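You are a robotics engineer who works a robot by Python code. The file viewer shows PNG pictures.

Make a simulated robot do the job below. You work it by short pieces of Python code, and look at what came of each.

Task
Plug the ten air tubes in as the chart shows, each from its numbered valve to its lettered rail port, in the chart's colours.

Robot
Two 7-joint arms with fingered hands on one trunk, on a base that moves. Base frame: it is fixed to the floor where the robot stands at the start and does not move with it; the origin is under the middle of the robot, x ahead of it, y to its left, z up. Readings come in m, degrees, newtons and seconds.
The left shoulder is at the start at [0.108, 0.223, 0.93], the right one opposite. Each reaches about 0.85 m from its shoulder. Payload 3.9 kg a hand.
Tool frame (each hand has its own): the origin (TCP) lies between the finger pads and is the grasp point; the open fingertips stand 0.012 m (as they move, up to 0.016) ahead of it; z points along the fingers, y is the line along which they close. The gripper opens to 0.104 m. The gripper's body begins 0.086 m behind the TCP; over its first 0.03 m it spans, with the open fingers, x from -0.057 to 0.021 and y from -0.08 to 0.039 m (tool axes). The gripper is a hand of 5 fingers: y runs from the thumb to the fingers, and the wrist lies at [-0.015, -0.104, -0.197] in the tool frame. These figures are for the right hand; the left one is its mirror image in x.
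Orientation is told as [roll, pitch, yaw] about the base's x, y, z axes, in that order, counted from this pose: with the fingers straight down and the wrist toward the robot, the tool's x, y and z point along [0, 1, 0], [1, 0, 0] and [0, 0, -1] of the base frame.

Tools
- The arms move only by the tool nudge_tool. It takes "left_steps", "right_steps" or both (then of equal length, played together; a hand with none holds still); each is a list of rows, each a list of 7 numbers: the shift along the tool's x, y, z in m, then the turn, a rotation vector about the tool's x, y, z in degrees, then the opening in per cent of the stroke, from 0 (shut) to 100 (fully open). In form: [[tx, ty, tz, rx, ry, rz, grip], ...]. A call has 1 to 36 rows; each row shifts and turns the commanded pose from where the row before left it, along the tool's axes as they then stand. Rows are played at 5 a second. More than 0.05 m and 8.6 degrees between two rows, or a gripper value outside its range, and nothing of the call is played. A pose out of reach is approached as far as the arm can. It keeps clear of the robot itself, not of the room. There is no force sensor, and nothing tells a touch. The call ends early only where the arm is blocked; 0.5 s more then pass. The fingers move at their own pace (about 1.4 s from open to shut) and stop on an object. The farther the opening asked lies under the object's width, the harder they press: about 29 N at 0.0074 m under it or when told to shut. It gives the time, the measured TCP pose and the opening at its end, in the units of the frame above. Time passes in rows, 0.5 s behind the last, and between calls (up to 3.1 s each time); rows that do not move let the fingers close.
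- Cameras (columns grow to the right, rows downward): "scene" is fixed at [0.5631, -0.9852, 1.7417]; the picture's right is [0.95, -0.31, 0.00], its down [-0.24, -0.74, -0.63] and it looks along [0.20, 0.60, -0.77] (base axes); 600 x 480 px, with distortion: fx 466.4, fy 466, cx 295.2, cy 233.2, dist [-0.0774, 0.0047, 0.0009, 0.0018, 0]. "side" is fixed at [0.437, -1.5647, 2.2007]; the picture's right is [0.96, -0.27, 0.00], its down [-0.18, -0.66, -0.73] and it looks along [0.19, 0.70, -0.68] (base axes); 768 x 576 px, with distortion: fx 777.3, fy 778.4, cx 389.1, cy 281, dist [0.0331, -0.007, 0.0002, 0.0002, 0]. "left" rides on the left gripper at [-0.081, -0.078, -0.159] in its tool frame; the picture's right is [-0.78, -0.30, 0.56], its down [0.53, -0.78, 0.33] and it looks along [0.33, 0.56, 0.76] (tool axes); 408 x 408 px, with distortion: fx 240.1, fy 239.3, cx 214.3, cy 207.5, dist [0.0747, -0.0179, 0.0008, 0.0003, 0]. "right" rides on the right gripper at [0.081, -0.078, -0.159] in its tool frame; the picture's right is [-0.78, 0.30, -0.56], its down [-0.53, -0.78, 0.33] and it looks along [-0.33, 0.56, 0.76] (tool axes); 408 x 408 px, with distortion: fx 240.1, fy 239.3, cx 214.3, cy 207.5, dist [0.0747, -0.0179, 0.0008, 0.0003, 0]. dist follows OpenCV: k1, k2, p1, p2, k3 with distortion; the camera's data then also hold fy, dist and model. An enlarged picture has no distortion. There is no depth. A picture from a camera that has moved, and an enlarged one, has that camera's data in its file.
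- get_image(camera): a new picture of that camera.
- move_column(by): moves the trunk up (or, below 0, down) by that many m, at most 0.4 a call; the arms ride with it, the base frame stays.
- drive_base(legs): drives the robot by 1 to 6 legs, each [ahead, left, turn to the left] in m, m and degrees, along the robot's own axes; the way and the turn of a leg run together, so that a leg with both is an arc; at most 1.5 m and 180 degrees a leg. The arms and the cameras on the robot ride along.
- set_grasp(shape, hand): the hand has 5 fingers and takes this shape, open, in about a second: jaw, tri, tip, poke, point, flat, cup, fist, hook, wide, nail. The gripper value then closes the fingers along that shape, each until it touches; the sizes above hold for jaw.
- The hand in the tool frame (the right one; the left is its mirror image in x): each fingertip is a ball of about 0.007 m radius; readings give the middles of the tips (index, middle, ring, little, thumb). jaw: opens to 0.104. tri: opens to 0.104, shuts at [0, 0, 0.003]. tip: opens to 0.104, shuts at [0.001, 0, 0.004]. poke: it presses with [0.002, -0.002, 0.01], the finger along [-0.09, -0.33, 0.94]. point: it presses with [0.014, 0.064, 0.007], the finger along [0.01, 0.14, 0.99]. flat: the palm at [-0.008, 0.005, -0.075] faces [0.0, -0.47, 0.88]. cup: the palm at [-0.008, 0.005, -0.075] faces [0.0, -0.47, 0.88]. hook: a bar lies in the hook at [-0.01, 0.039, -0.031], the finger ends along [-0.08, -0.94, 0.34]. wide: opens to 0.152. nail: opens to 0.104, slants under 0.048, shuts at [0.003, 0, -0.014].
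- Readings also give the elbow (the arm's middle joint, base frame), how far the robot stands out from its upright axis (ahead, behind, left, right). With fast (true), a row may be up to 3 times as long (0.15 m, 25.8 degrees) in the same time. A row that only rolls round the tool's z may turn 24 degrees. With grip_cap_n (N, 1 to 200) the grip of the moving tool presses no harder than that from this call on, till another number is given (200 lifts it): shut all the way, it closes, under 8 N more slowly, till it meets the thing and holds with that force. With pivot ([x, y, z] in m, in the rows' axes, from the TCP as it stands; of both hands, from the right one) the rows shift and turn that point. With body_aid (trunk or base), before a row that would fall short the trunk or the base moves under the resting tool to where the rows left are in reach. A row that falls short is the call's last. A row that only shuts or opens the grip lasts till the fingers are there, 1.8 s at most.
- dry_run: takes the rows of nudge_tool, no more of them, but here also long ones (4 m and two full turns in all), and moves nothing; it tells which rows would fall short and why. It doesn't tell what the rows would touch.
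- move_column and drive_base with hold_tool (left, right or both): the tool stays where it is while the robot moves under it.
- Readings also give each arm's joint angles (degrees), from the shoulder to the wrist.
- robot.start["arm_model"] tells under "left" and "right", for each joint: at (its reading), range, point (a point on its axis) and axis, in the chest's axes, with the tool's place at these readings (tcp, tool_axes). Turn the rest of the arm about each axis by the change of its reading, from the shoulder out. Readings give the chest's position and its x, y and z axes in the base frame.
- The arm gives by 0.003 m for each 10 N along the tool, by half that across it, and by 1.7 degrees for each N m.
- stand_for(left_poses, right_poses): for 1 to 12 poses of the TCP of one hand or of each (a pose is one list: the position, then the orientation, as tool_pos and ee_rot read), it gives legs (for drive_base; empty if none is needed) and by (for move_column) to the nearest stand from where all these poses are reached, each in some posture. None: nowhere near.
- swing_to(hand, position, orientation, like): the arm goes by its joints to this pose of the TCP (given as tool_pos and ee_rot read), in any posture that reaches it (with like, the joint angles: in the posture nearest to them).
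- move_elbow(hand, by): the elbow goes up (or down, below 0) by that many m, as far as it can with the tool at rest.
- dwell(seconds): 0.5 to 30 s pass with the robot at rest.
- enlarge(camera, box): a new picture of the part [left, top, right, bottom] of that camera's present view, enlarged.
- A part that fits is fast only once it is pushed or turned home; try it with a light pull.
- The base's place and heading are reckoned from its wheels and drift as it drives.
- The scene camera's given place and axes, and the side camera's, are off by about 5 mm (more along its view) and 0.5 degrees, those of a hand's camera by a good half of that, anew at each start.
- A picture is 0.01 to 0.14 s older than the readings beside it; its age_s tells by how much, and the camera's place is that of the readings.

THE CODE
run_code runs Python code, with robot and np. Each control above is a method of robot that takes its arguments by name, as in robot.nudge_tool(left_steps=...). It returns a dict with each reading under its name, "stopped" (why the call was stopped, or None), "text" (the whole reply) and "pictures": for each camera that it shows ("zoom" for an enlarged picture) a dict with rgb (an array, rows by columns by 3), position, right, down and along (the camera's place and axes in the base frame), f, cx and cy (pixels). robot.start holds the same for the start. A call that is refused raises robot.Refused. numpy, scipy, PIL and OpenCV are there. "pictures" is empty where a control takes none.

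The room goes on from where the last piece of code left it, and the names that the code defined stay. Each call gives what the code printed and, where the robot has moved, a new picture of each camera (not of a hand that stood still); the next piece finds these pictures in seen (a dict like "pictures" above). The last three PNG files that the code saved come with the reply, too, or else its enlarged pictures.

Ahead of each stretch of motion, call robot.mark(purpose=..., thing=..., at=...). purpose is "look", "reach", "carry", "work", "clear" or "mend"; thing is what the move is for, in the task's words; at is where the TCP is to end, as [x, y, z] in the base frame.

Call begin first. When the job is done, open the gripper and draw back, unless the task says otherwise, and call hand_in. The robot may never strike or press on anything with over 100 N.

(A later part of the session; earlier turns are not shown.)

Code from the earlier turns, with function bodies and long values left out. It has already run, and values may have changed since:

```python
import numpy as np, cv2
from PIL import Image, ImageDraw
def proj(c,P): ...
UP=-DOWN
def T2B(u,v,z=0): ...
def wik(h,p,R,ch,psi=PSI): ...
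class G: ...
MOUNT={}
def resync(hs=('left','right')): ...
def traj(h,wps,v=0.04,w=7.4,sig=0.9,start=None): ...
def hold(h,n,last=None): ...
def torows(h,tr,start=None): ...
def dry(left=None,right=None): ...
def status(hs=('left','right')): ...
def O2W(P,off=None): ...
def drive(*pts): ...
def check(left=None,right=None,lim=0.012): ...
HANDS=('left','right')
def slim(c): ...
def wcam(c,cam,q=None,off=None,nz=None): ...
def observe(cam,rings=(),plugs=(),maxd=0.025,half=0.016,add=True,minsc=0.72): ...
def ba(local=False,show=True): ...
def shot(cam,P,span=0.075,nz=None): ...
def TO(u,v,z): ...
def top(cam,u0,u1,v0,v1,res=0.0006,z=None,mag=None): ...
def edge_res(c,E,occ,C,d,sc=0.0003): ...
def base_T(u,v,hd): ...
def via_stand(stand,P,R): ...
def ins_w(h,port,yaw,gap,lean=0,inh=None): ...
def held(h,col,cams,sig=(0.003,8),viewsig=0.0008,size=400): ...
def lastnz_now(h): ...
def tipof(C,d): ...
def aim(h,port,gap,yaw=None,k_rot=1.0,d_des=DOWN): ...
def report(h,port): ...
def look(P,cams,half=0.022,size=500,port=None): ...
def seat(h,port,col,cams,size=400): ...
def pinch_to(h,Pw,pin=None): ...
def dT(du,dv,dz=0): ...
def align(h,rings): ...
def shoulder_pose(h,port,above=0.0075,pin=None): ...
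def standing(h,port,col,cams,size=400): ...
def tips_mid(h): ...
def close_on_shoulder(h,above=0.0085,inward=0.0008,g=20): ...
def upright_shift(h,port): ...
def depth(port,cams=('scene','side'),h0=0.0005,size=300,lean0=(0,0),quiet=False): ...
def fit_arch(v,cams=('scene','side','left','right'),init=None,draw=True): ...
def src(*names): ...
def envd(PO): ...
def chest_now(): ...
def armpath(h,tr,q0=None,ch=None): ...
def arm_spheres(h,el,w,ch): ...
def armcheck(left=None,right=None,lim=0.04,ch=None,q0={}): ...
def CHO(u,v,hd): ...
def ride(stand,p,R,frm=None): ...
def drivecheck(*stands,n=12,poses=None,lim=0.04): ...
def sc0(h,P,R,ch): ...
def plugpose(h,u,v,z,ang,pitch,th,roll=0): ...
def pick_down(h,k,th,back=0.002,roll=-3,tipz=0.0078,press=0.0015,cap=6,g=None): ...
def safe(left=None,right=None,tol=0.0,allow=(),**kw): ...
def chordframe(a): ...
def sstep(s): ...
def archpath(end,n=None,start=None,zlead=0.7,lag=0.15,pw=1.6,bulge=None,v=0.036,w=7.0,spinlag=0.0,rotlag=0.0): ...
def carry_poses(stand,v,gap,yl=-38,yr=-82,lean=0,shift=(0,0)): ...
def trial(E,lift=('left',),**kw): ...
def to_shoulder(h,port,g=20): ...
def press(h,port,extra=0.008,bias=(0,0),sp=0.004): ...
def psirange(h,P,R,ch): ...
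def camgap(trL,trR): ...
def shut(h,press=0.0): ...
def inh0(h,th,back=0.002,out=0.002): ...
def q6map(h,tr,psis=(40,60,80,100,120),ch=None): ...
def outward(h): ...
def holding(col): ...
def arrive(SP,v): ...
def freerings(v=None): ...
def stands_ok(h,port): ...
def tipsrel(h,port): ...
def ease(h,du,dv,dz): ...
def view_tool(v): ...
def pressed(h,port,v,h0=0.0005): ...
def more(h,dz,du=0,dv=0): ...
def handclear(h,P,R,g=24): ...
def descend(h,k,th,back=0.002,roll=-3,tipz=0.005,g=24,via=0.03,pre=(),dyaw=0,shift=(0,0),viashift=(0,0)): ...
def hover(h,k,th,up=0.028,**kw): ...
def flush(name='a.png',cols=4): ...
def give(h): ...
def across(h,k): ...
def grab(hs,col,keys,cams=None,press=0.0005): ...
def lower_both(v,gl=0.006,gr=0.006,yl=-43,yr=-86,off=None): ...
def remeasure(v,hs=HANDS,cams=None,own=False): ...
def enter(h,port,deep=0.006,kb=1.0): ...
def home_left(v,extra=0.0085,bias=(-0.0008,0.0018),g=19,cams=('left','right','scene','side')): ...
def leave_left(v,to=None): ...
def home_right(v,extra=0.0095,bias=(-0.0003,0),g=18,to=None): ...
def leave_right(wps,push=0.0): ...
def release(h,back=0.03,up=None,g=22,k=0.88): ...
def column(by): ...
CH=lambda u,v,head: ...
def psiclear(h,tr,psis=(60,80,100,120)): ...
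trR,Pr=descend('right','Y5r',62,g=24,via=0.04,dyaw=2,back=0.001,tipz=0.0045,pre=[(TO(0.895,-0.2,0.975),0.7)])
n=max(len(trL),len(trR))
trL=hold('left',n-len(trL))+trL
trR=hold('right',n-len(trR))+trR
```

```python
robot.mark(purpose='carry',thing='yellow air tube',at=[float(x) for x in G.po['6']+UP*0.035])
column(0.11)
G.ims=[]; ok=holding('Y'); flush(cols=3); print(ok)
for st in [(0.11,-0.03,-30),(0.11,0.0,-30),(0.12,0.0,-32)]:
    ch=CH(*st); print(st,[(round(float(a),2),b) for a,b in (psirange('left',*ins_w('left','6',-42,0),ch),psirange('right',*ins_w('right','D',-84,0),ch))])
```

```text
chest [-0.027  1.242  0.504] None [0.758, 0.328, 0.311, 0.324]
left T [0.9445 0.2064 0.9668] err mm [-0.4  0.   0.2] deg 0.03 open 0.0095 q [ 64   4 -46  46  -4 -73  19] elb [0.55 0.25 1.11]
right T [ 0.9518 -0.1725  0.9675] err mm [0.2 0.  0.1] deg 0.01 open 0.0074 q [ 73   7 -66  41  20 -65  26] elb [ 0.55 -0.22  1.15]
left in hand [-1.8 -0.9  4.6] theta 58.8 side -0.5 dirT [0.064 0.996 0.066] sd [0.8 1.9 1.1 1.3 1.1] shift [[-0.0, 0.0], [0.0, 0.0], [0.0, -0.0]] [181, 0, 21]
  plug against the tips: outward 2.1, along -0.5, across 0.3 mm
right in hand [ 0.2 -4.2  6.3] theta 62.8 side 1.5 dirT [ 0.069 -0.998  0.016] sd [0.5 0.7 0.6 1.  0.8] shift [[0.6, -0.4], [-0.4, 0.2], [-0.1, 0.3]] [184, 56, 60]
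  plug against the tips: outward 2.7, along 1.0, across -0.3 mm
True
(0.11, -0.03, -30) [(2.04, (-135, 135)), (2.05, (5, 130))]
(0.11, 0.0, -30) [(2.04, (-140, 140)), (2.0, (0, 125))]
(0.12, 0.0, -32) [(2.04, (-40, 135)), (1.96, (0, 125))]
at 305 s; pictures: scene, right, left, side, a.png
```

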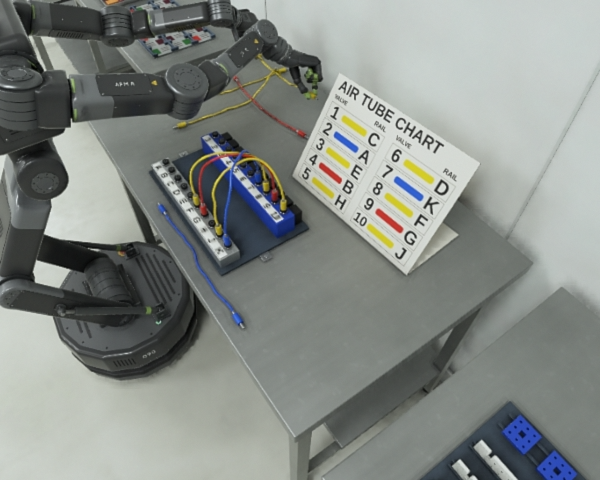

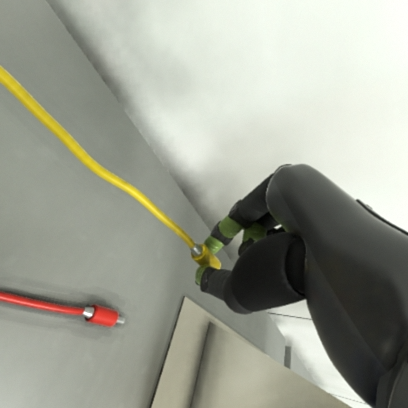

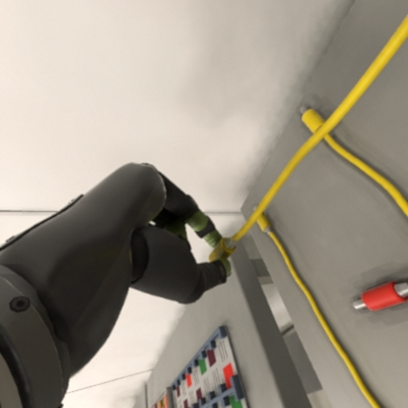

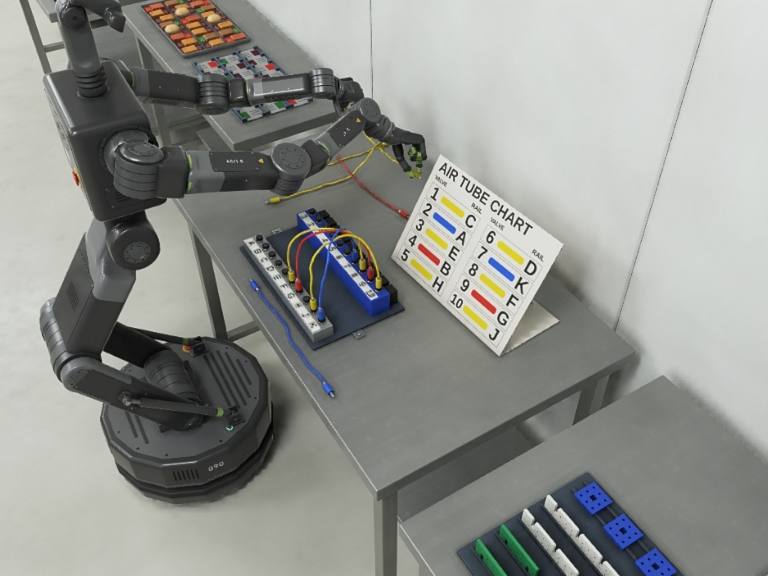

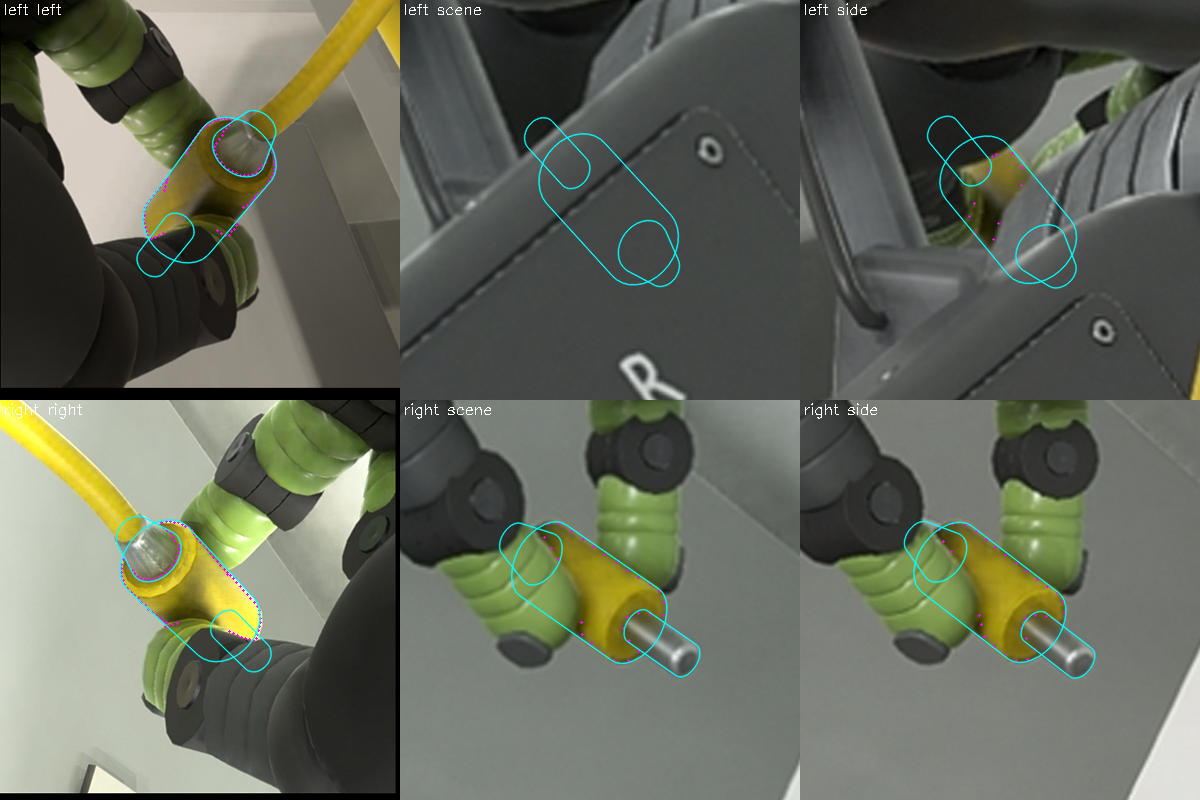

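```python
SP=(0.11,-0.03,-30)
for gap,sh in ((0.085,(0,0.035)),(0.14,(0,0.05))):
    E=carry_poses(SP,'6',gap,yl=-50,yr=-84,shift=sh)
    trL,trR=archpath(E,lag=0.05,zlead=0.7,spinlag=0.3)
    check(trL,trR); armcheck(trL,trR); print(robot.dry_run(left_steps=torows('left',trL),right_steps=torows('right',trR))['text'][:100])
    psiclear('right',trR,(20,30,40,60,80)); print([int(a[4]) for a in armpath('right',trR)]); q6map('left',trL,(60,80,100)); drivecheck(SP,poses=E)
```

```text
arch path: 20 rows, span 0.383 -> 0.174, twist {'left': 67, 'right': 32}
check(20 rows): both hands cam/cam 31.3mm@0
arms: both arms 31@0; right arches -24@10; right ports 27@14; right rail 27@19 | left end q [ 52  10 -12  58  74 -74   7] elb [0.52 0.29 1.05] | right end q [  34   12  -71  122  -30 -100  140] elb [ 0.42 -0.26  0.97]
every row is in reach
left fingertips at the last pose, as now bent (base frame): [[0.804, 0.295, 1.
20 [102, 97, 79, 62, 50, 41, 36, 33, 31, 31, 34, 28, 23, 23, 28, 27, 25, 25, 25, 25]
30 [93, 88, 66, 46, 31, 19, 10, 5, 1, 0, 1, 5, 13, 24, 27, 28, 30, 31, 31, 31]
40 [88, 83, 58, 36, 18, 4, -5, -11, -16, -20, -20, -18, -13, -6, 2, 12, 20, 28, 27, 27]
60 [86, 82, 58, 37, 21, 10, 2, 0, -2, -4, -5, -6, -8, -13, -18, -23, -22, -16, -10, -7]
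80 [99, 96, 79, 66, 58, 54, 52, 53, 53, 52, 51, 48, 43, 35, 28, 18, 16, 21, 27, 30]
[64, 62, 62, 59, 58, 56, 54, 52, 50, 48, 46, 44, 42, 40, 40, 40, 40, 40, 40, 40]
60   11/ -72   20/ -69   37/ -61   59/ -56   76/ -50   96/ -48  112/ -50  119/ -52  119/ -52  114/ -53
80   26/ -70   34/ -65   51/ -55   75/ -49   94/ -43  117/ -42  134/ -45  142/ -47  142/ -46  137/ -45
100   42/ -65   49/ -59   65/ -48   93/ -42  115/ -36  140/ -37  158/ -42  167/ -44  168/ -42  164/ -40
drive: clear
arch path: 20 rows, span 0.383 -> 0.174, twist {'left': 67, 'right': 32}
check(20 rows): both hands cam/cam 31.3mm@0
arms: both arms 31@0; right arches -15@14; right joint margin 2@17; right rail 33@19; right ports 32@19 | left end q [ 54  12 -11  64  74 -79  14] elb [0.53 0.3  1.07] | right end q [  39    7  -69  125  -27 -109  134] elb [ 0.45 -0.23  0.99]
every row is in reach
left fingertips at the last pose, as now bent (base frame): [[0.793, 0.306, 1.
20 [102, 98, 80, 65, 54, 46, 42, 39, 37, 37, 38, 42, 34, 29, 23, 21, 25, 30, 28, 28]
30 [93, 89, 68, 49, 35, 25, 17, 13, 9, 6, 5, 7, 11, 19, 31, 27, 23, 21, 21, 21]
40 [88, 83, 60, 39, 23, 11, 2, -2, -7, -11, -14, -15, -14, -9, -2, 8, 21, 33, 32, 31]
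60 [86, 83, 61, 42, 29, 20, 14, 12, 10, 9, 7, 3, -1, -6, -11, -11, -3, 8, 16, 19]
80 [99, 97, 82, 72, 68, 66, 67, 70, 72, 73, 73, 71, 67, 61, 52, 46, 47, 54, 60, 62]
[64, 62, 62, 59, 58, 56, 54, 52, 50, 48, 50, 52, 54, 56, 58, 59, 62, 56, 46, 40]
60   11/ -72   20/ -70   38/ -63   59/ -59   76/ -54   94/ -52  108/ -53  116/ -54  116/ -54  112/ -55
80   27/ -70   35/ -66   52/ -57   76/ -52   94/ -46  114/ -45  130/ -46  138/ -47  138/ -46  134/ -46
100   42/ -65   50/ -60   67/ -49   94/ -45  114/ -39  137/ -39  154/ -42  163/ -43  164/ -42  161/ -40
drive: right rail 34@0.08
at 310 s; pictures: scene, side
```

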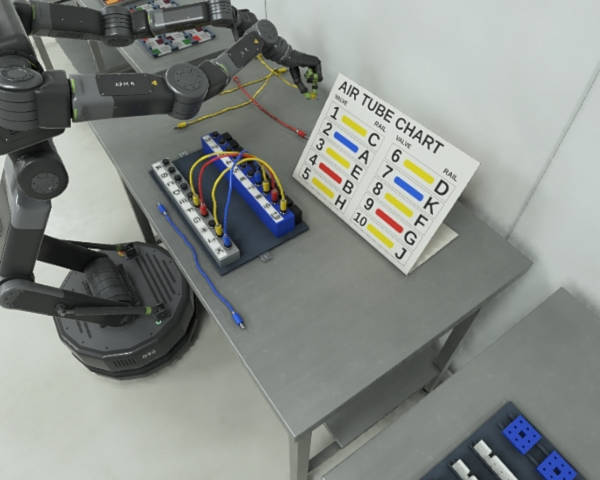

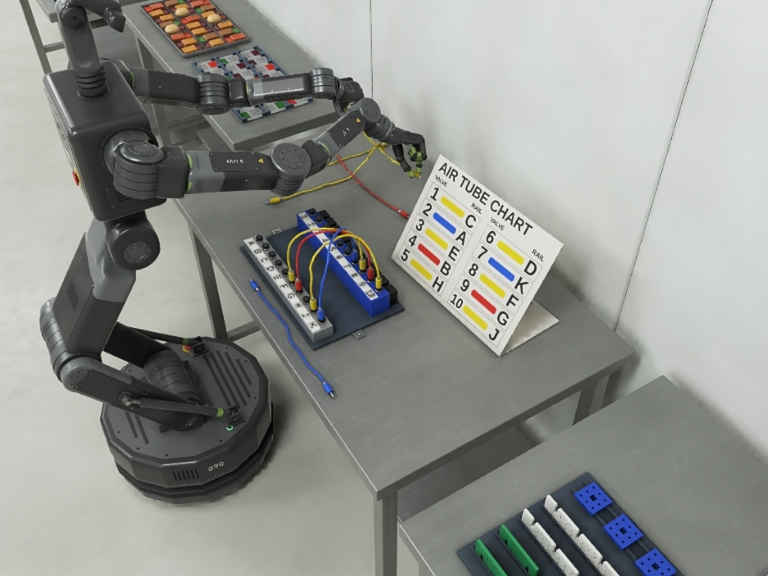

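```python
S5=(0.11,0.03,-6)
drivecheck(S5); drive(S5)
G.ims=[]
for h in HANDS: observe(h,rings=freerings(),plugs=['R1r','R1l'])
ba(local=True,show=False); G.ims=[]; status()
E=carry_poses(SP,'6',0.085,yl=-50,yr=-84,shift=(0,0.035))
trL,trR=archpath(E,lag=0.05,zlead=0.7,spinlag=0.3)
check(trL,trR); armcheck(trL,trR); print(robot.dry_run(left_steps=torows('left',trL),right_steps=torows('right',trR))['text'][:100])
psiclear('right',trR,(20,30,40,60,80)); print([int(a[4]) for a in armpath('right',trR)]); drivecheck(SP,poses=E)
```

```text
drive: clear
base [ 0.101  0.036 -5.14 ] None
left R1l(-6.9,-17.5,-20.4deg) rim 0.76
right R1r(-7.4,-2.5,14.5deg) rim 0.82
left T [0.8245 0.1658 0.9668] err mm [-0.8 -0.4  1. ] deg 0.22 open 0.0098 q [ 64   4 -46  46  -4 -73  19] elb [0.44 0.23 1.11]
right T [ 0.8085 -0.2133  0.9677] err mm [-0.4 -0.3  0.2] deg 0.02 open 0.0044 q [ 73   7 -66  40  20 -65  26] elb [ 0.4  -0.24  1.15]
arch path: 20 rows, span 0.384 -> 0.174, twist {'left': 67, 'right': 32}
check(20 rows): both hands cam/cam 32.0mm@0
arms: both arms 32@0 | left end q [ 50  10 -12  61  74 -75   8] elb [0.41 0.28 1.05] | right end q [  34   12  -72  123  -31 -101  140] elb [ 0.27 -0.26  0.97]
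every row is in reach
left fingertips at the last pose, as now bent (base frame): [[0.675, 0.225, 1.
20 [121, 117, 107, 101, 100, 102, 107, 111, 107, 102, 99, 98, 99, 104, 112, 122, 130, 135, 137, 138]
30 [114, 110, 99, 91, 88, 89, 93, 97, 102, 109, 111, 107, 105, 105, 107, 111, 114, 115, 116, 116]
40 [110, 106, 94, 85, 82, 83, 86, 89, 94, 100, 107, 116, 120, 116, 112, 110, 108, 106, 104, 104]
60 [110, 107, 95, 89, 87, 89, 92, 97, 102, 107, 112, 116, 120, 122, 118, 113, 107, 105, 104, 104]
80 [119, 118, 111, 107, 108, 111, 116, 121, 127, 133, 139, 143, 144, 138, 127, 114, 101, 94, 92, 92]
[64, 62, 62, 59, 58, 56, 54, 52, 50, 48, 46, 44, 42, 40, 40, 40, 40, 40, 40, 40]
drive: clear
at 318 s; pictures: scene, right, left, side, 2936_zoom.png, 2938_zoom.png
```

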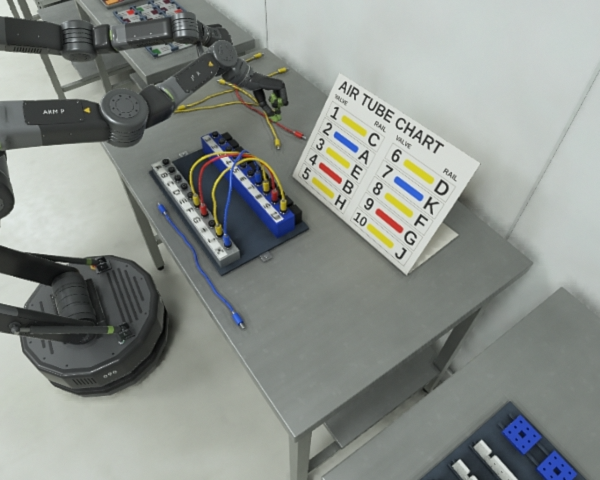

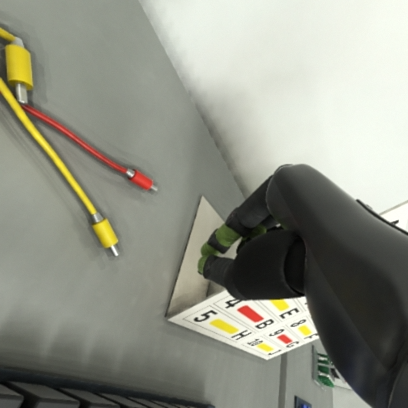

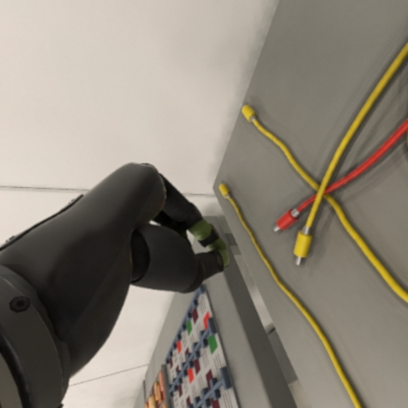

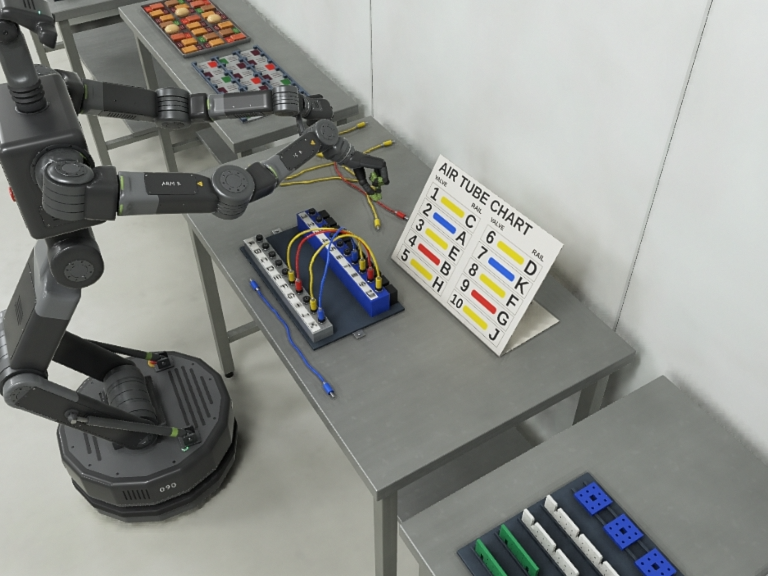

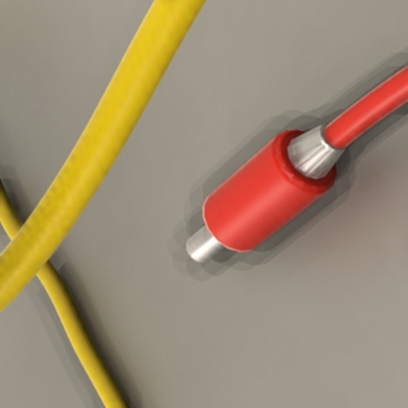

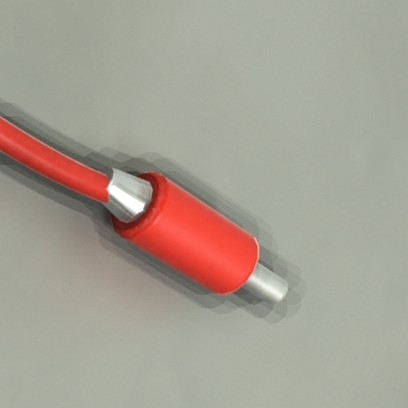

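```python
G.views=[v for v in G.views if v['stand']!=G.stand]; G.offs[G.stand]=G.offs[G.stand-1].copy(); G.off=G.offs[G.stand].copy()
for h in HANDS: observe(h,rings=freerings())
print(G.r['left_opening'],G.r['right_opening'])
G.ims=[]
Image.fromarray(top('side',0.55,1.1,-0.33,0.3,res=0.0006)).save('a.png')
for cam in ('scene','side'): look(T2B(0.86,0.03,0.87),(cam,),half=0.24,size=880)
flush('b.png')
Image.fromarray(cv2.resize(robot.get_image(camera='right')['pictures']['right']['rgb'][:260,:260],None,fx=3.5,fy=3.5,interpolation=cv2.INTER_CUBIC)).save('c.png')
```

```text
left 
right 
0.0098 0.0044
at 323 s; pictures: a.png, b.png, c.png
```

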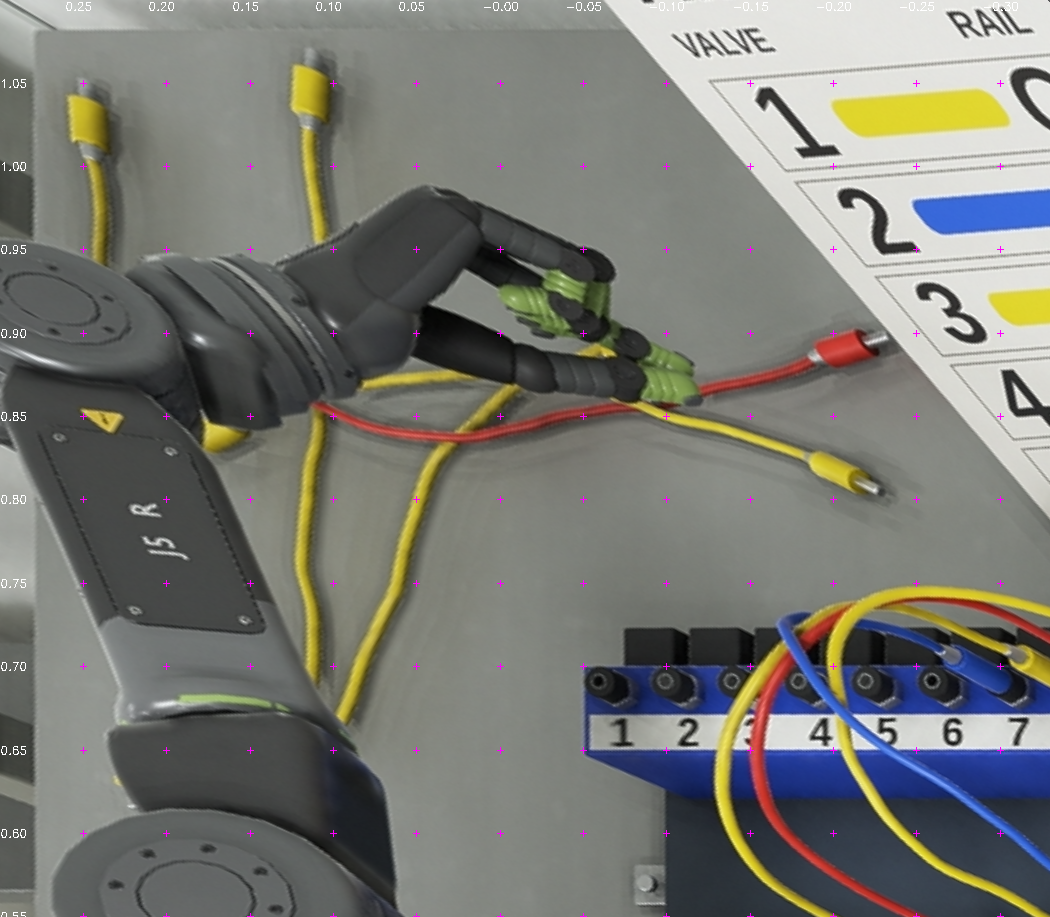

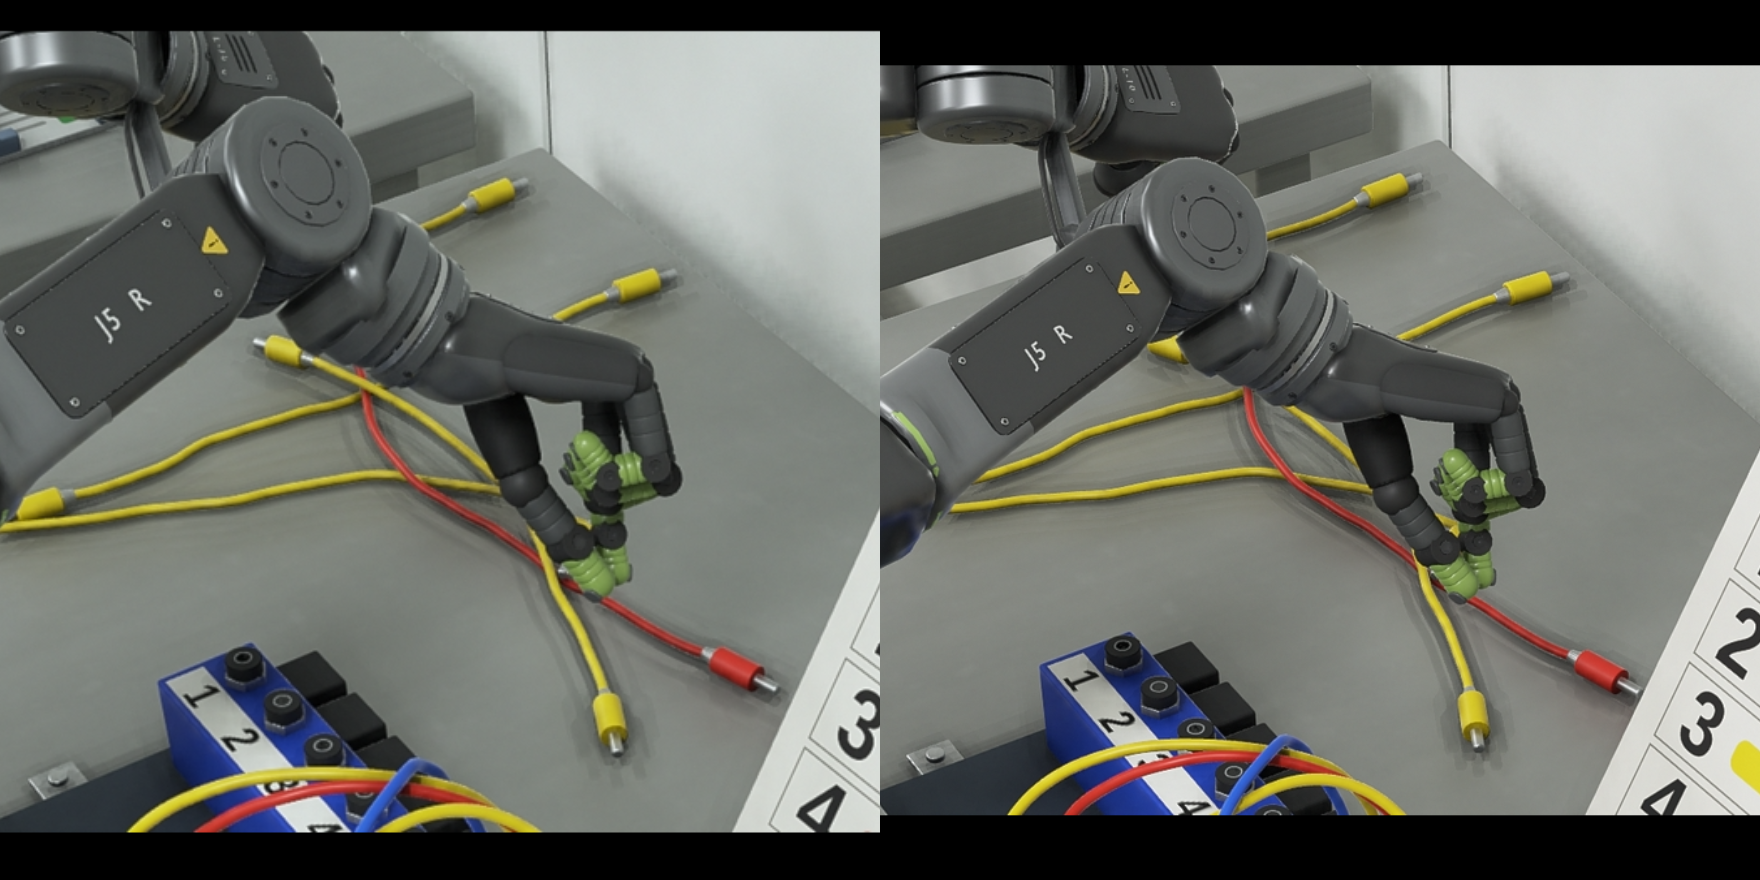

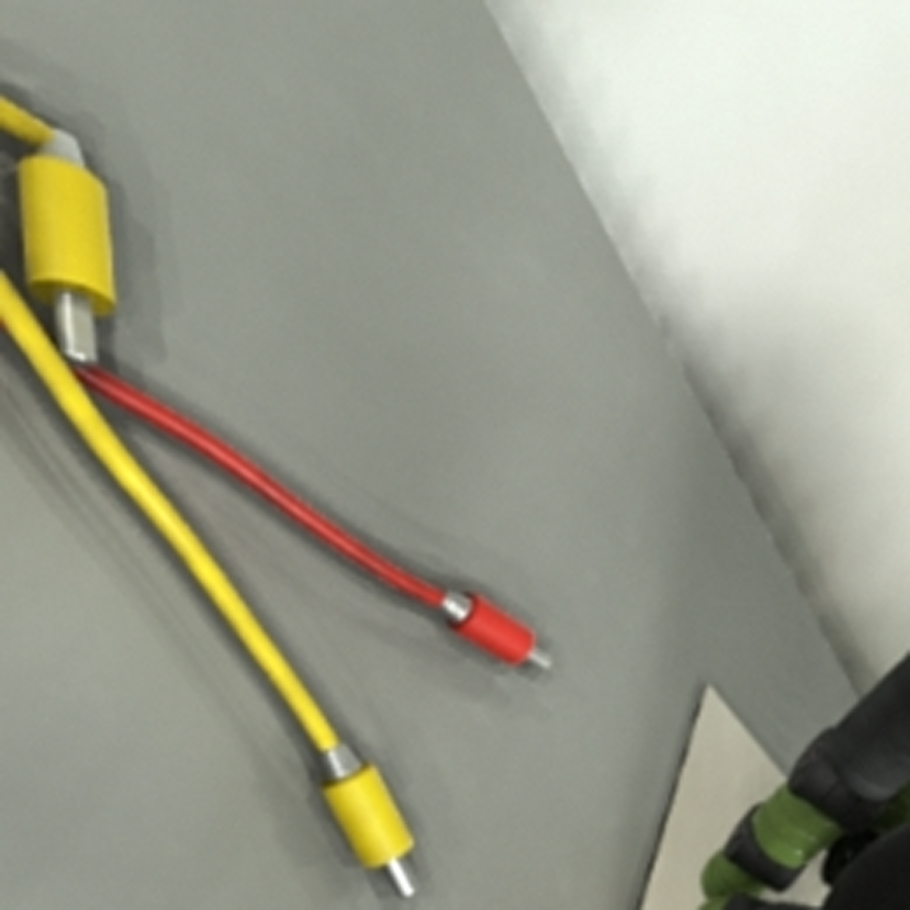

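```python
def camat(h,p,R):
    c=slim(robot.get_image(camera=h)['pictures'][h]); pm,Rm=MOUNT[h]; Rc=Rm@R.T
    c.update(position=p+R@pm,right=Rc[0],down=Rc[1],along=Rc[2]); return wcam(c,h)
X=[T2B(0.87,0.0,0.865),T2B(0.835,0.035,0.86),T2B(0.88,-0.06,0.86)]
for du,dv,dz in ((-0.1,0,0.03),(-0.12,0,0.0),(-0.1,0,0.08),(-0.15,0,0.02)):
    for h in HANDS:
        p,R=G.cmd[h]; print((du,dv,dz),h,proj(camat(h,p+dT(du,dv,dz),R),X).round().tolist())
```

```text
(-0.1, 0, 0.03) left [[339.0, 37.0], [342.0, 88.0], [381.0, -48.0]]
(-0.1, 0, 0.03) right [[-16.0, -83.0], [-110.0, -134.0], [58.0, 9.0]]
(-0.12, 0, 0.0) left [[305.0, 24.0], [308.0, 75.0], [341.0, -62.0]]
(-0.12, 0, 0.0) right [[22.0, -112.0], [-66.0, -171.0], [88.0, -12.0]]
(-0.1, 0, 0.08) left [[372.0, 50.0], [375.0, 97.0], [415.0, -25.0]]
(-0.1, 0, 0.08) right [[-42.0, -46.0], [-132.0, -87.0], [30.0, 31.0]]
(-0.15, 0, 0.02) left [[304.0, 25.0], [307.0, 71.0], [337.0, -52.0]]
(-0.15, 0, 0.02) right [[34.0, -99.0], [-44.0, -154.0], [91.0, -11.0]]
at 326 s; pictures: none, as the robot has not moved
```

```python
robot.mark(purpose='mend',thing='yellow air tube',at=[float(x) for x in O2W(G.cmd['right'][0]+dT(-0.1,0,0.02))])
trs=[traj(h,[(G.cmd[h][0]+dT(-0.1,0.01 if h=='left' else -0.01,0.025),G.cmd[h][1],24)]) for h in HANDS]
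safe(*trs)
G.ims=[]
Image.fromarray(top('side',0.55,1.1,-0.33,0.3,res=0.0006)).save('a.png')
look(T2B(0.87,-0.01,0.865),('scene','side','left'),half=0.085,size=600)
flush('b.png')
```

```text
check(6 rows): both hands cam/cam 29.1mm@0
arms: both arms 29@0 | left end q [ 52  14 -44  84  -5 -95  18] elb [0.41 0.29 1.05] | right end q [ 66  25 -63  81  19 -86  32] elb [ 0.36 -0.34  1.12]
left T [0.7239 0.1754 0.9907] err mm [-1.5  0.2 -0. ] deg 0.26 open 0.0267 q [ 52  15 -44  84  -5 -95  18] elb [0.4  0.3  1.05]
right T [ 0.7078 -0.2268  0.993 ] err mm [-0.6 -2.7  0.4] deg 0.24 open 0.0257 q [ 66  26 -65  82  20 -85  33] elb [ 0.37 -0.34  1.12]
at 328 s; pictures: scene, right, left, side, a.png, b.png
```

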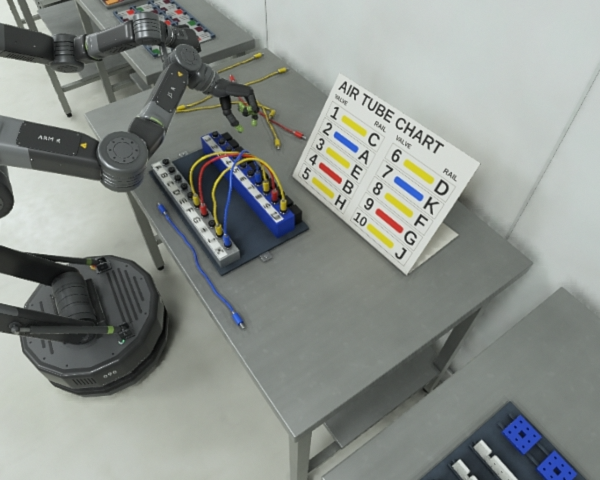

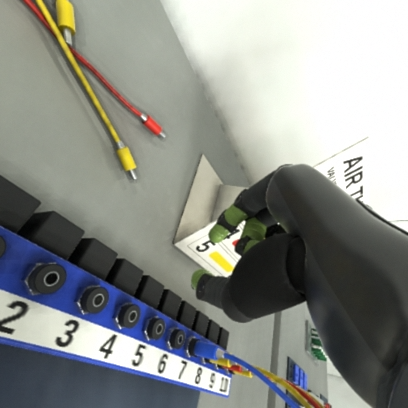

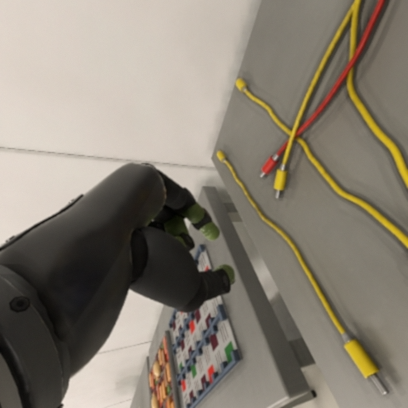

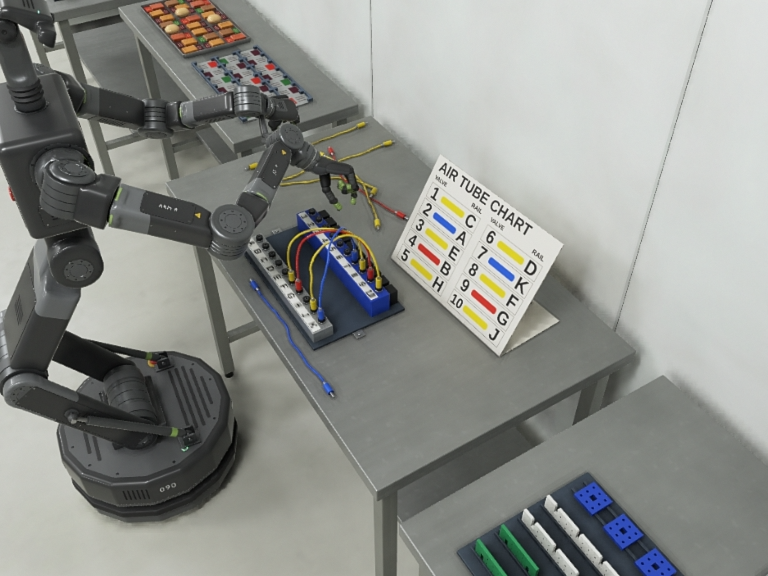

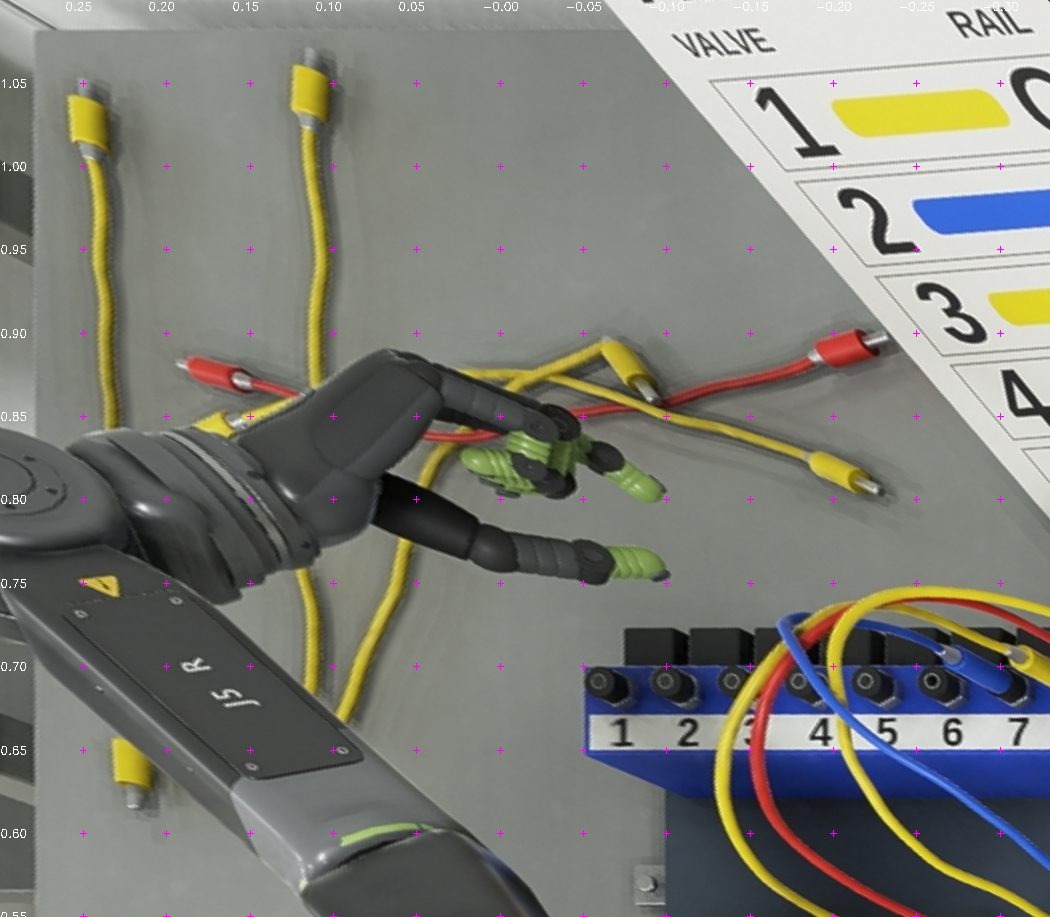

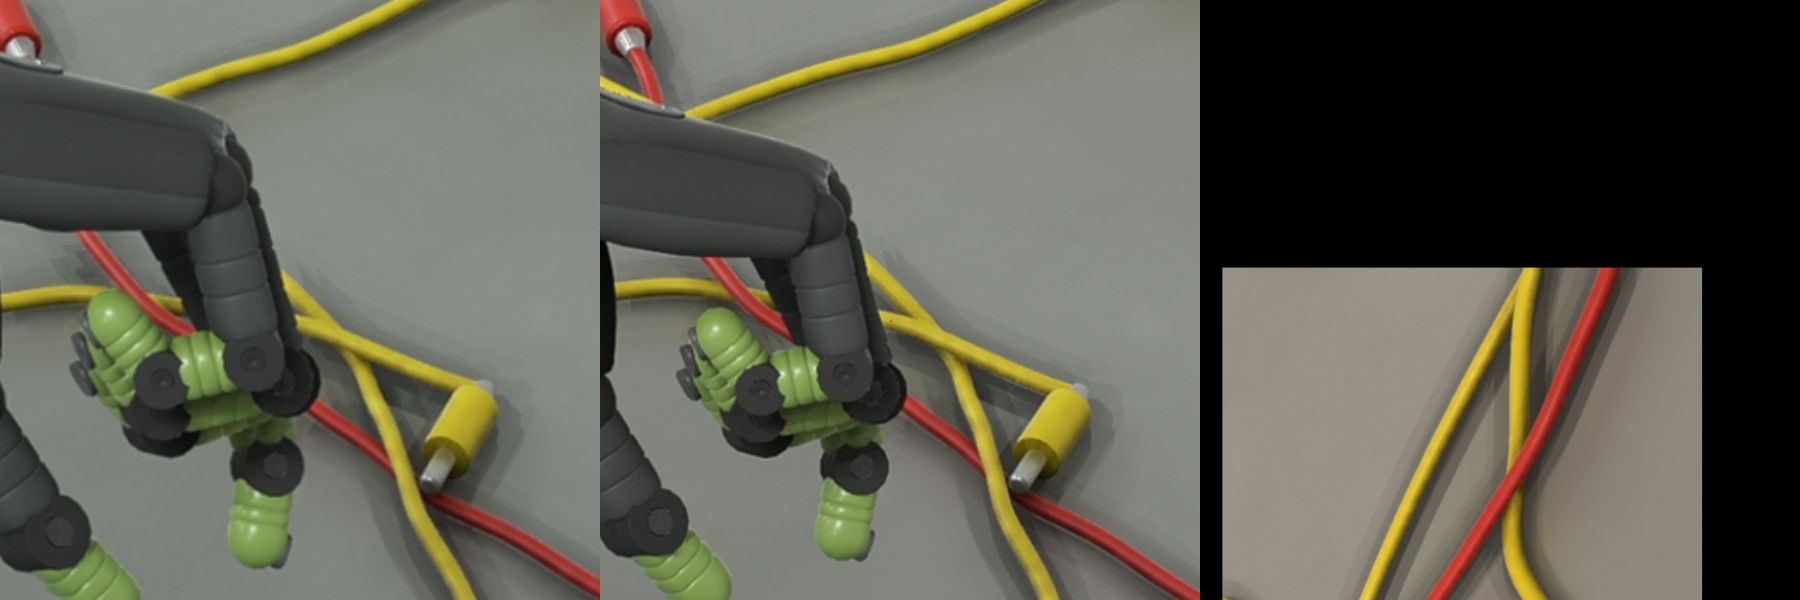

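```python
import types
names=[k for k,v in globals().items() if isinstance(v,types.FunctionType)]
G.ims=[]
a=top('scene',0.58,1.10,-0.30,0.30,res=0.0006); b=top('side',0.58,1.10,-0.30,0.30,res=0.0006)
Image.fromarray(a).save('a.png'); Image.fromarray(b).save('b.png')
G.ims=[top('left',0.58,1.10,-0.30,0.30,res=0.0007),top('right',0.58,1.10,-0.30,0.30,res=0.0007)]; flush('c.png',2)
status()
```

```text
left T [0.7239 0.1754 0.9907] err mm [-1.5  0.2 -0. ] deg 0.26 open 0.0267 q [ 52  15 -44  84  -5 -95  18] elb [0.4  0.3  1.05]
right T [ 0.7078 -0.2268  0.993 ] err mm [-0.6 -2.7  0.4] deg 0.24 open 0.0257 q [ 66  26 -65  82  20 -85  33] elb [ 0.37 -0.34  1.12]
at 328 s; pictures: a.png, b.png, c.png
```

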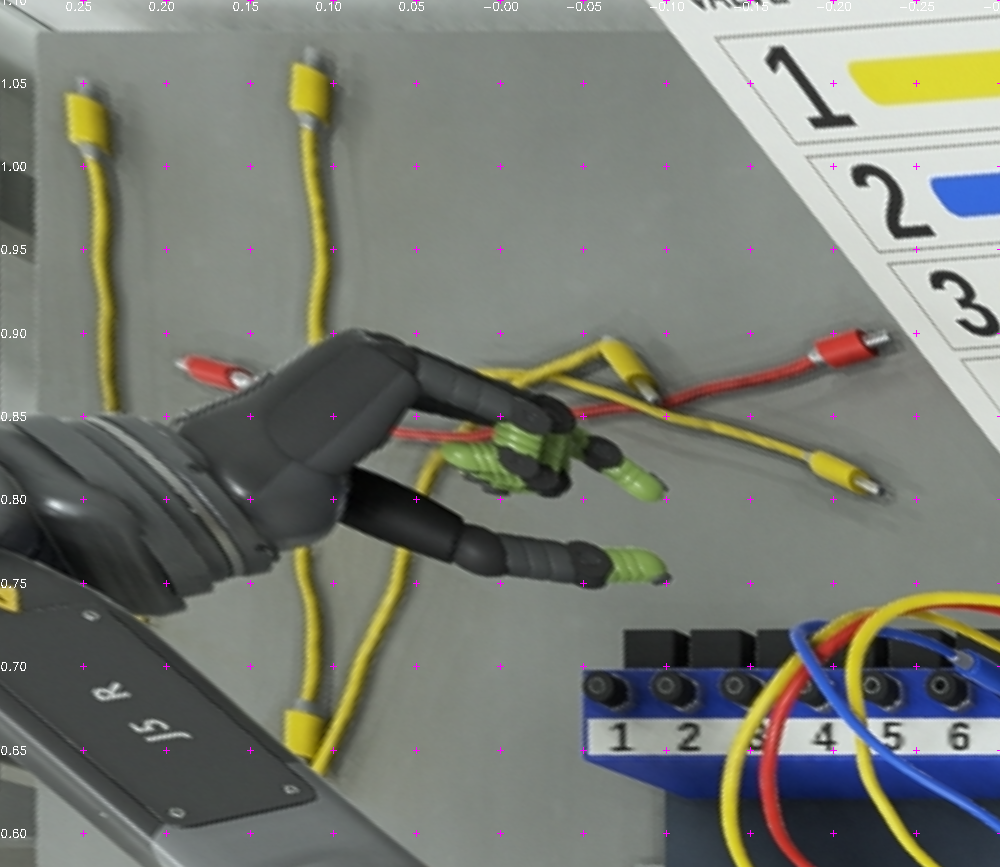

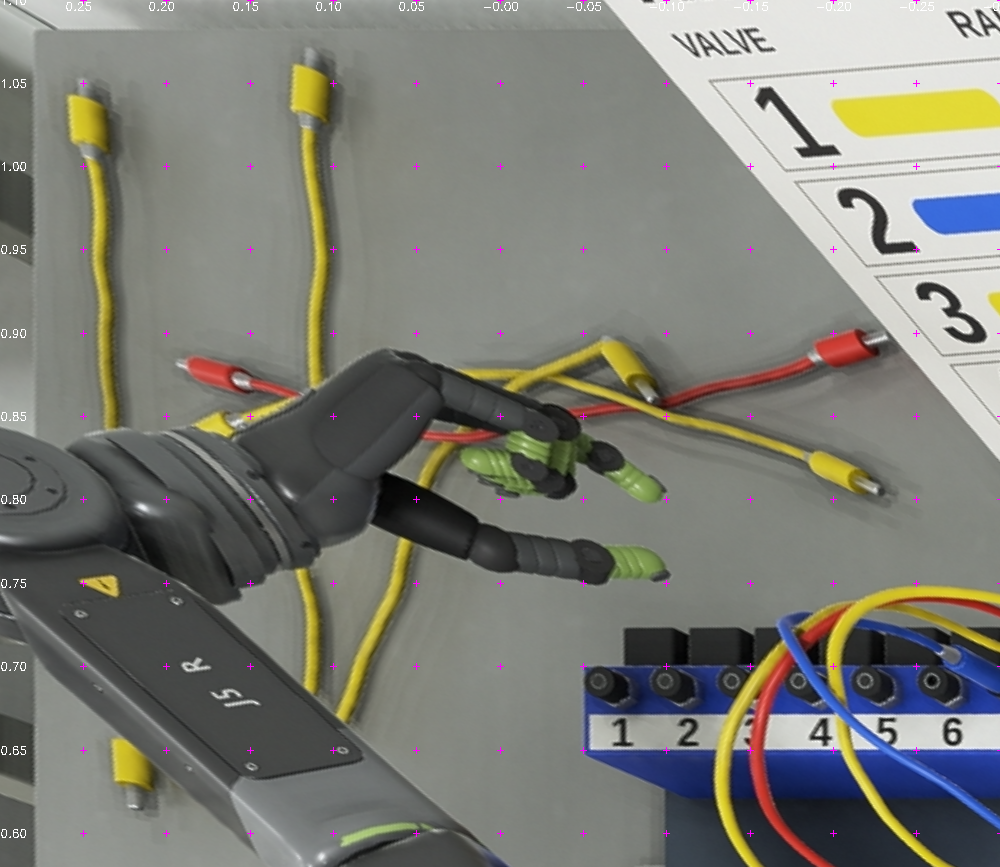

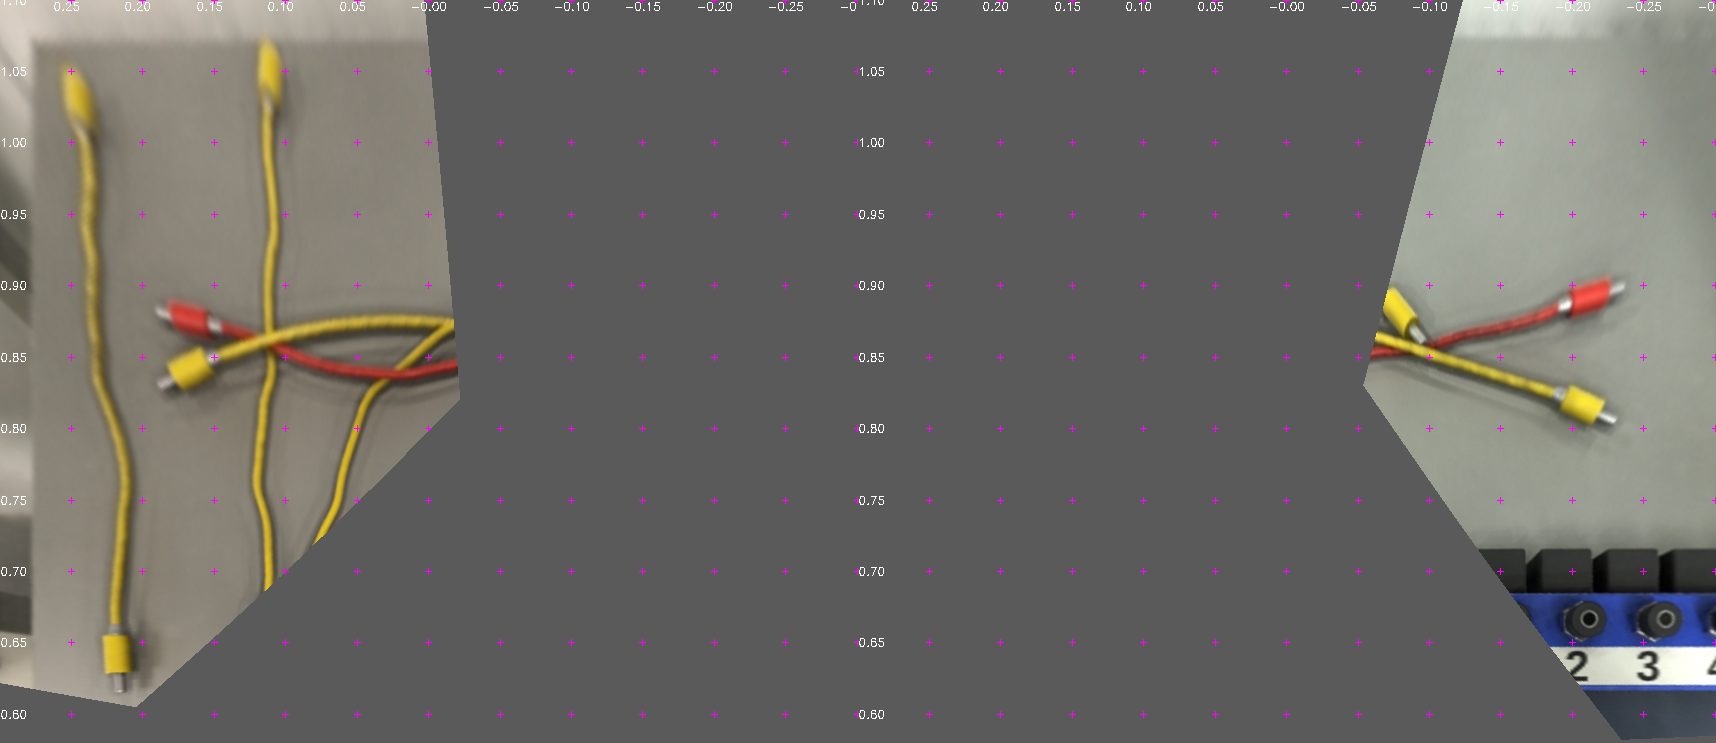

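```python
G.ims=[]
P=T2B(0.868,-0.04,G.zt+0.006)
for cam in ('scene','side'):
    c=shot(cam,P,span=0.2)
    G.ims.append(Image.fromarray(c['rgb']).resize((900,int(900*c['rgb'].shape[0]/c['rgb'].shape[1])),Image.LANCZOS))
flush('a.png',2)
c=shot('right',T2B(0.875,-0.085,G.zt+0.006),span=0.12); c2=shot('left',T2B(0.865,0.0,G.zt+0.006),span=0.14)
G.ims=[Image.fromarray(x['rgb']).resize((800,800),Image.LANCZOS) for x in (c,c2)]; flush('b.png',2)
```

```text
Traceback (most recent call last):
  File "code193", line 7, in <module>
    flush('a.png',2)
    ~~~~~^^^^^^^^^^^
  File "code152", line 3, in flush
    im=sheet(G.ims,min(cols,len(G.ims))); s=min(1,1800/max(im.size))
AttributeError: 'Image' object has no attribute 'shape'. Did you mean: 'save'?
at 328 s; pictures: 2982_zoom.png, 2984_zoom.png
```

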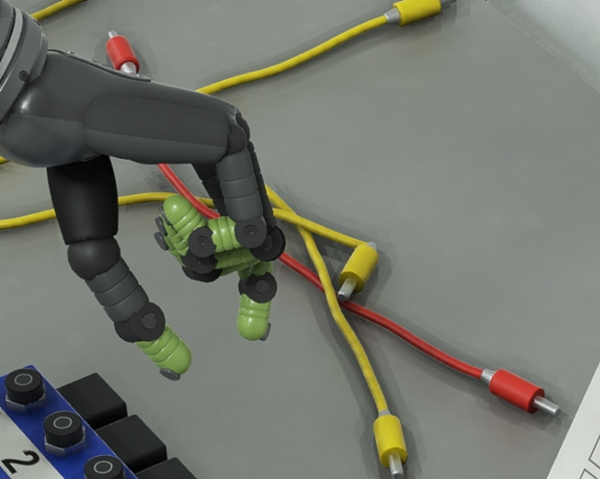

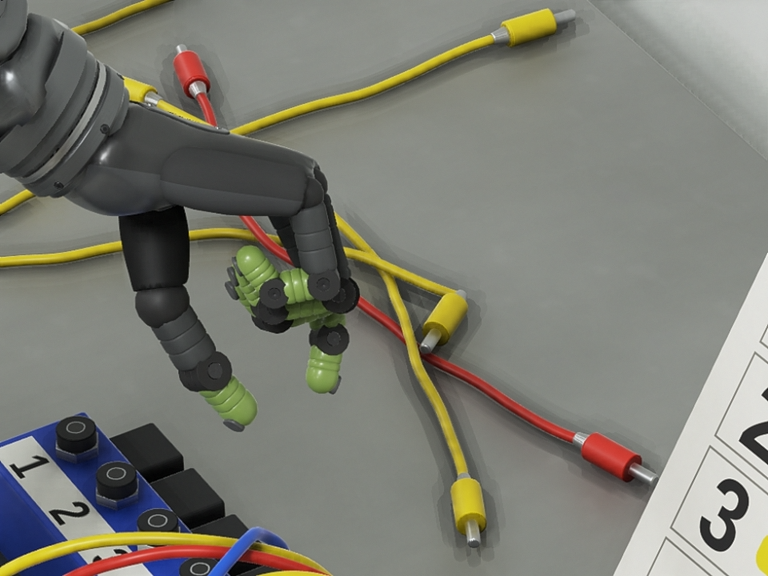

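```python
G.ims=[]
P=T2B(0.872,-0.045,G.zt+0.006)
for cam in ('scene','side'):
    c=shot(cam,P,span=0.08)
    G.ims.append(cv2.resize(c['rgb'],(900,int(900*c['rgb'].shape[0]/c['rgb'].shape[1])),interpolation=cv2.INTER_CUBIC))
    print(c['rgb'].shape,c['f'])
flush('a.png',2)
c=shot('right',T2B(0.875,-0.085,G.zt+0.006),span=0.07); c2=shot('left',T2B(0.865,0.0,G.zt+0.006),span=0.08)
G.ims=[cv2.resize(x['rgb'],(800,800),interpolation=cv2.INTER_CUBIC) for x in (c,c2)]; flush('b.png',2)
```

```text
(479, 600, 3) 2719.9
(576, 768, 3) 4664.2
at 328 s; pictures: a.png, b.png
```

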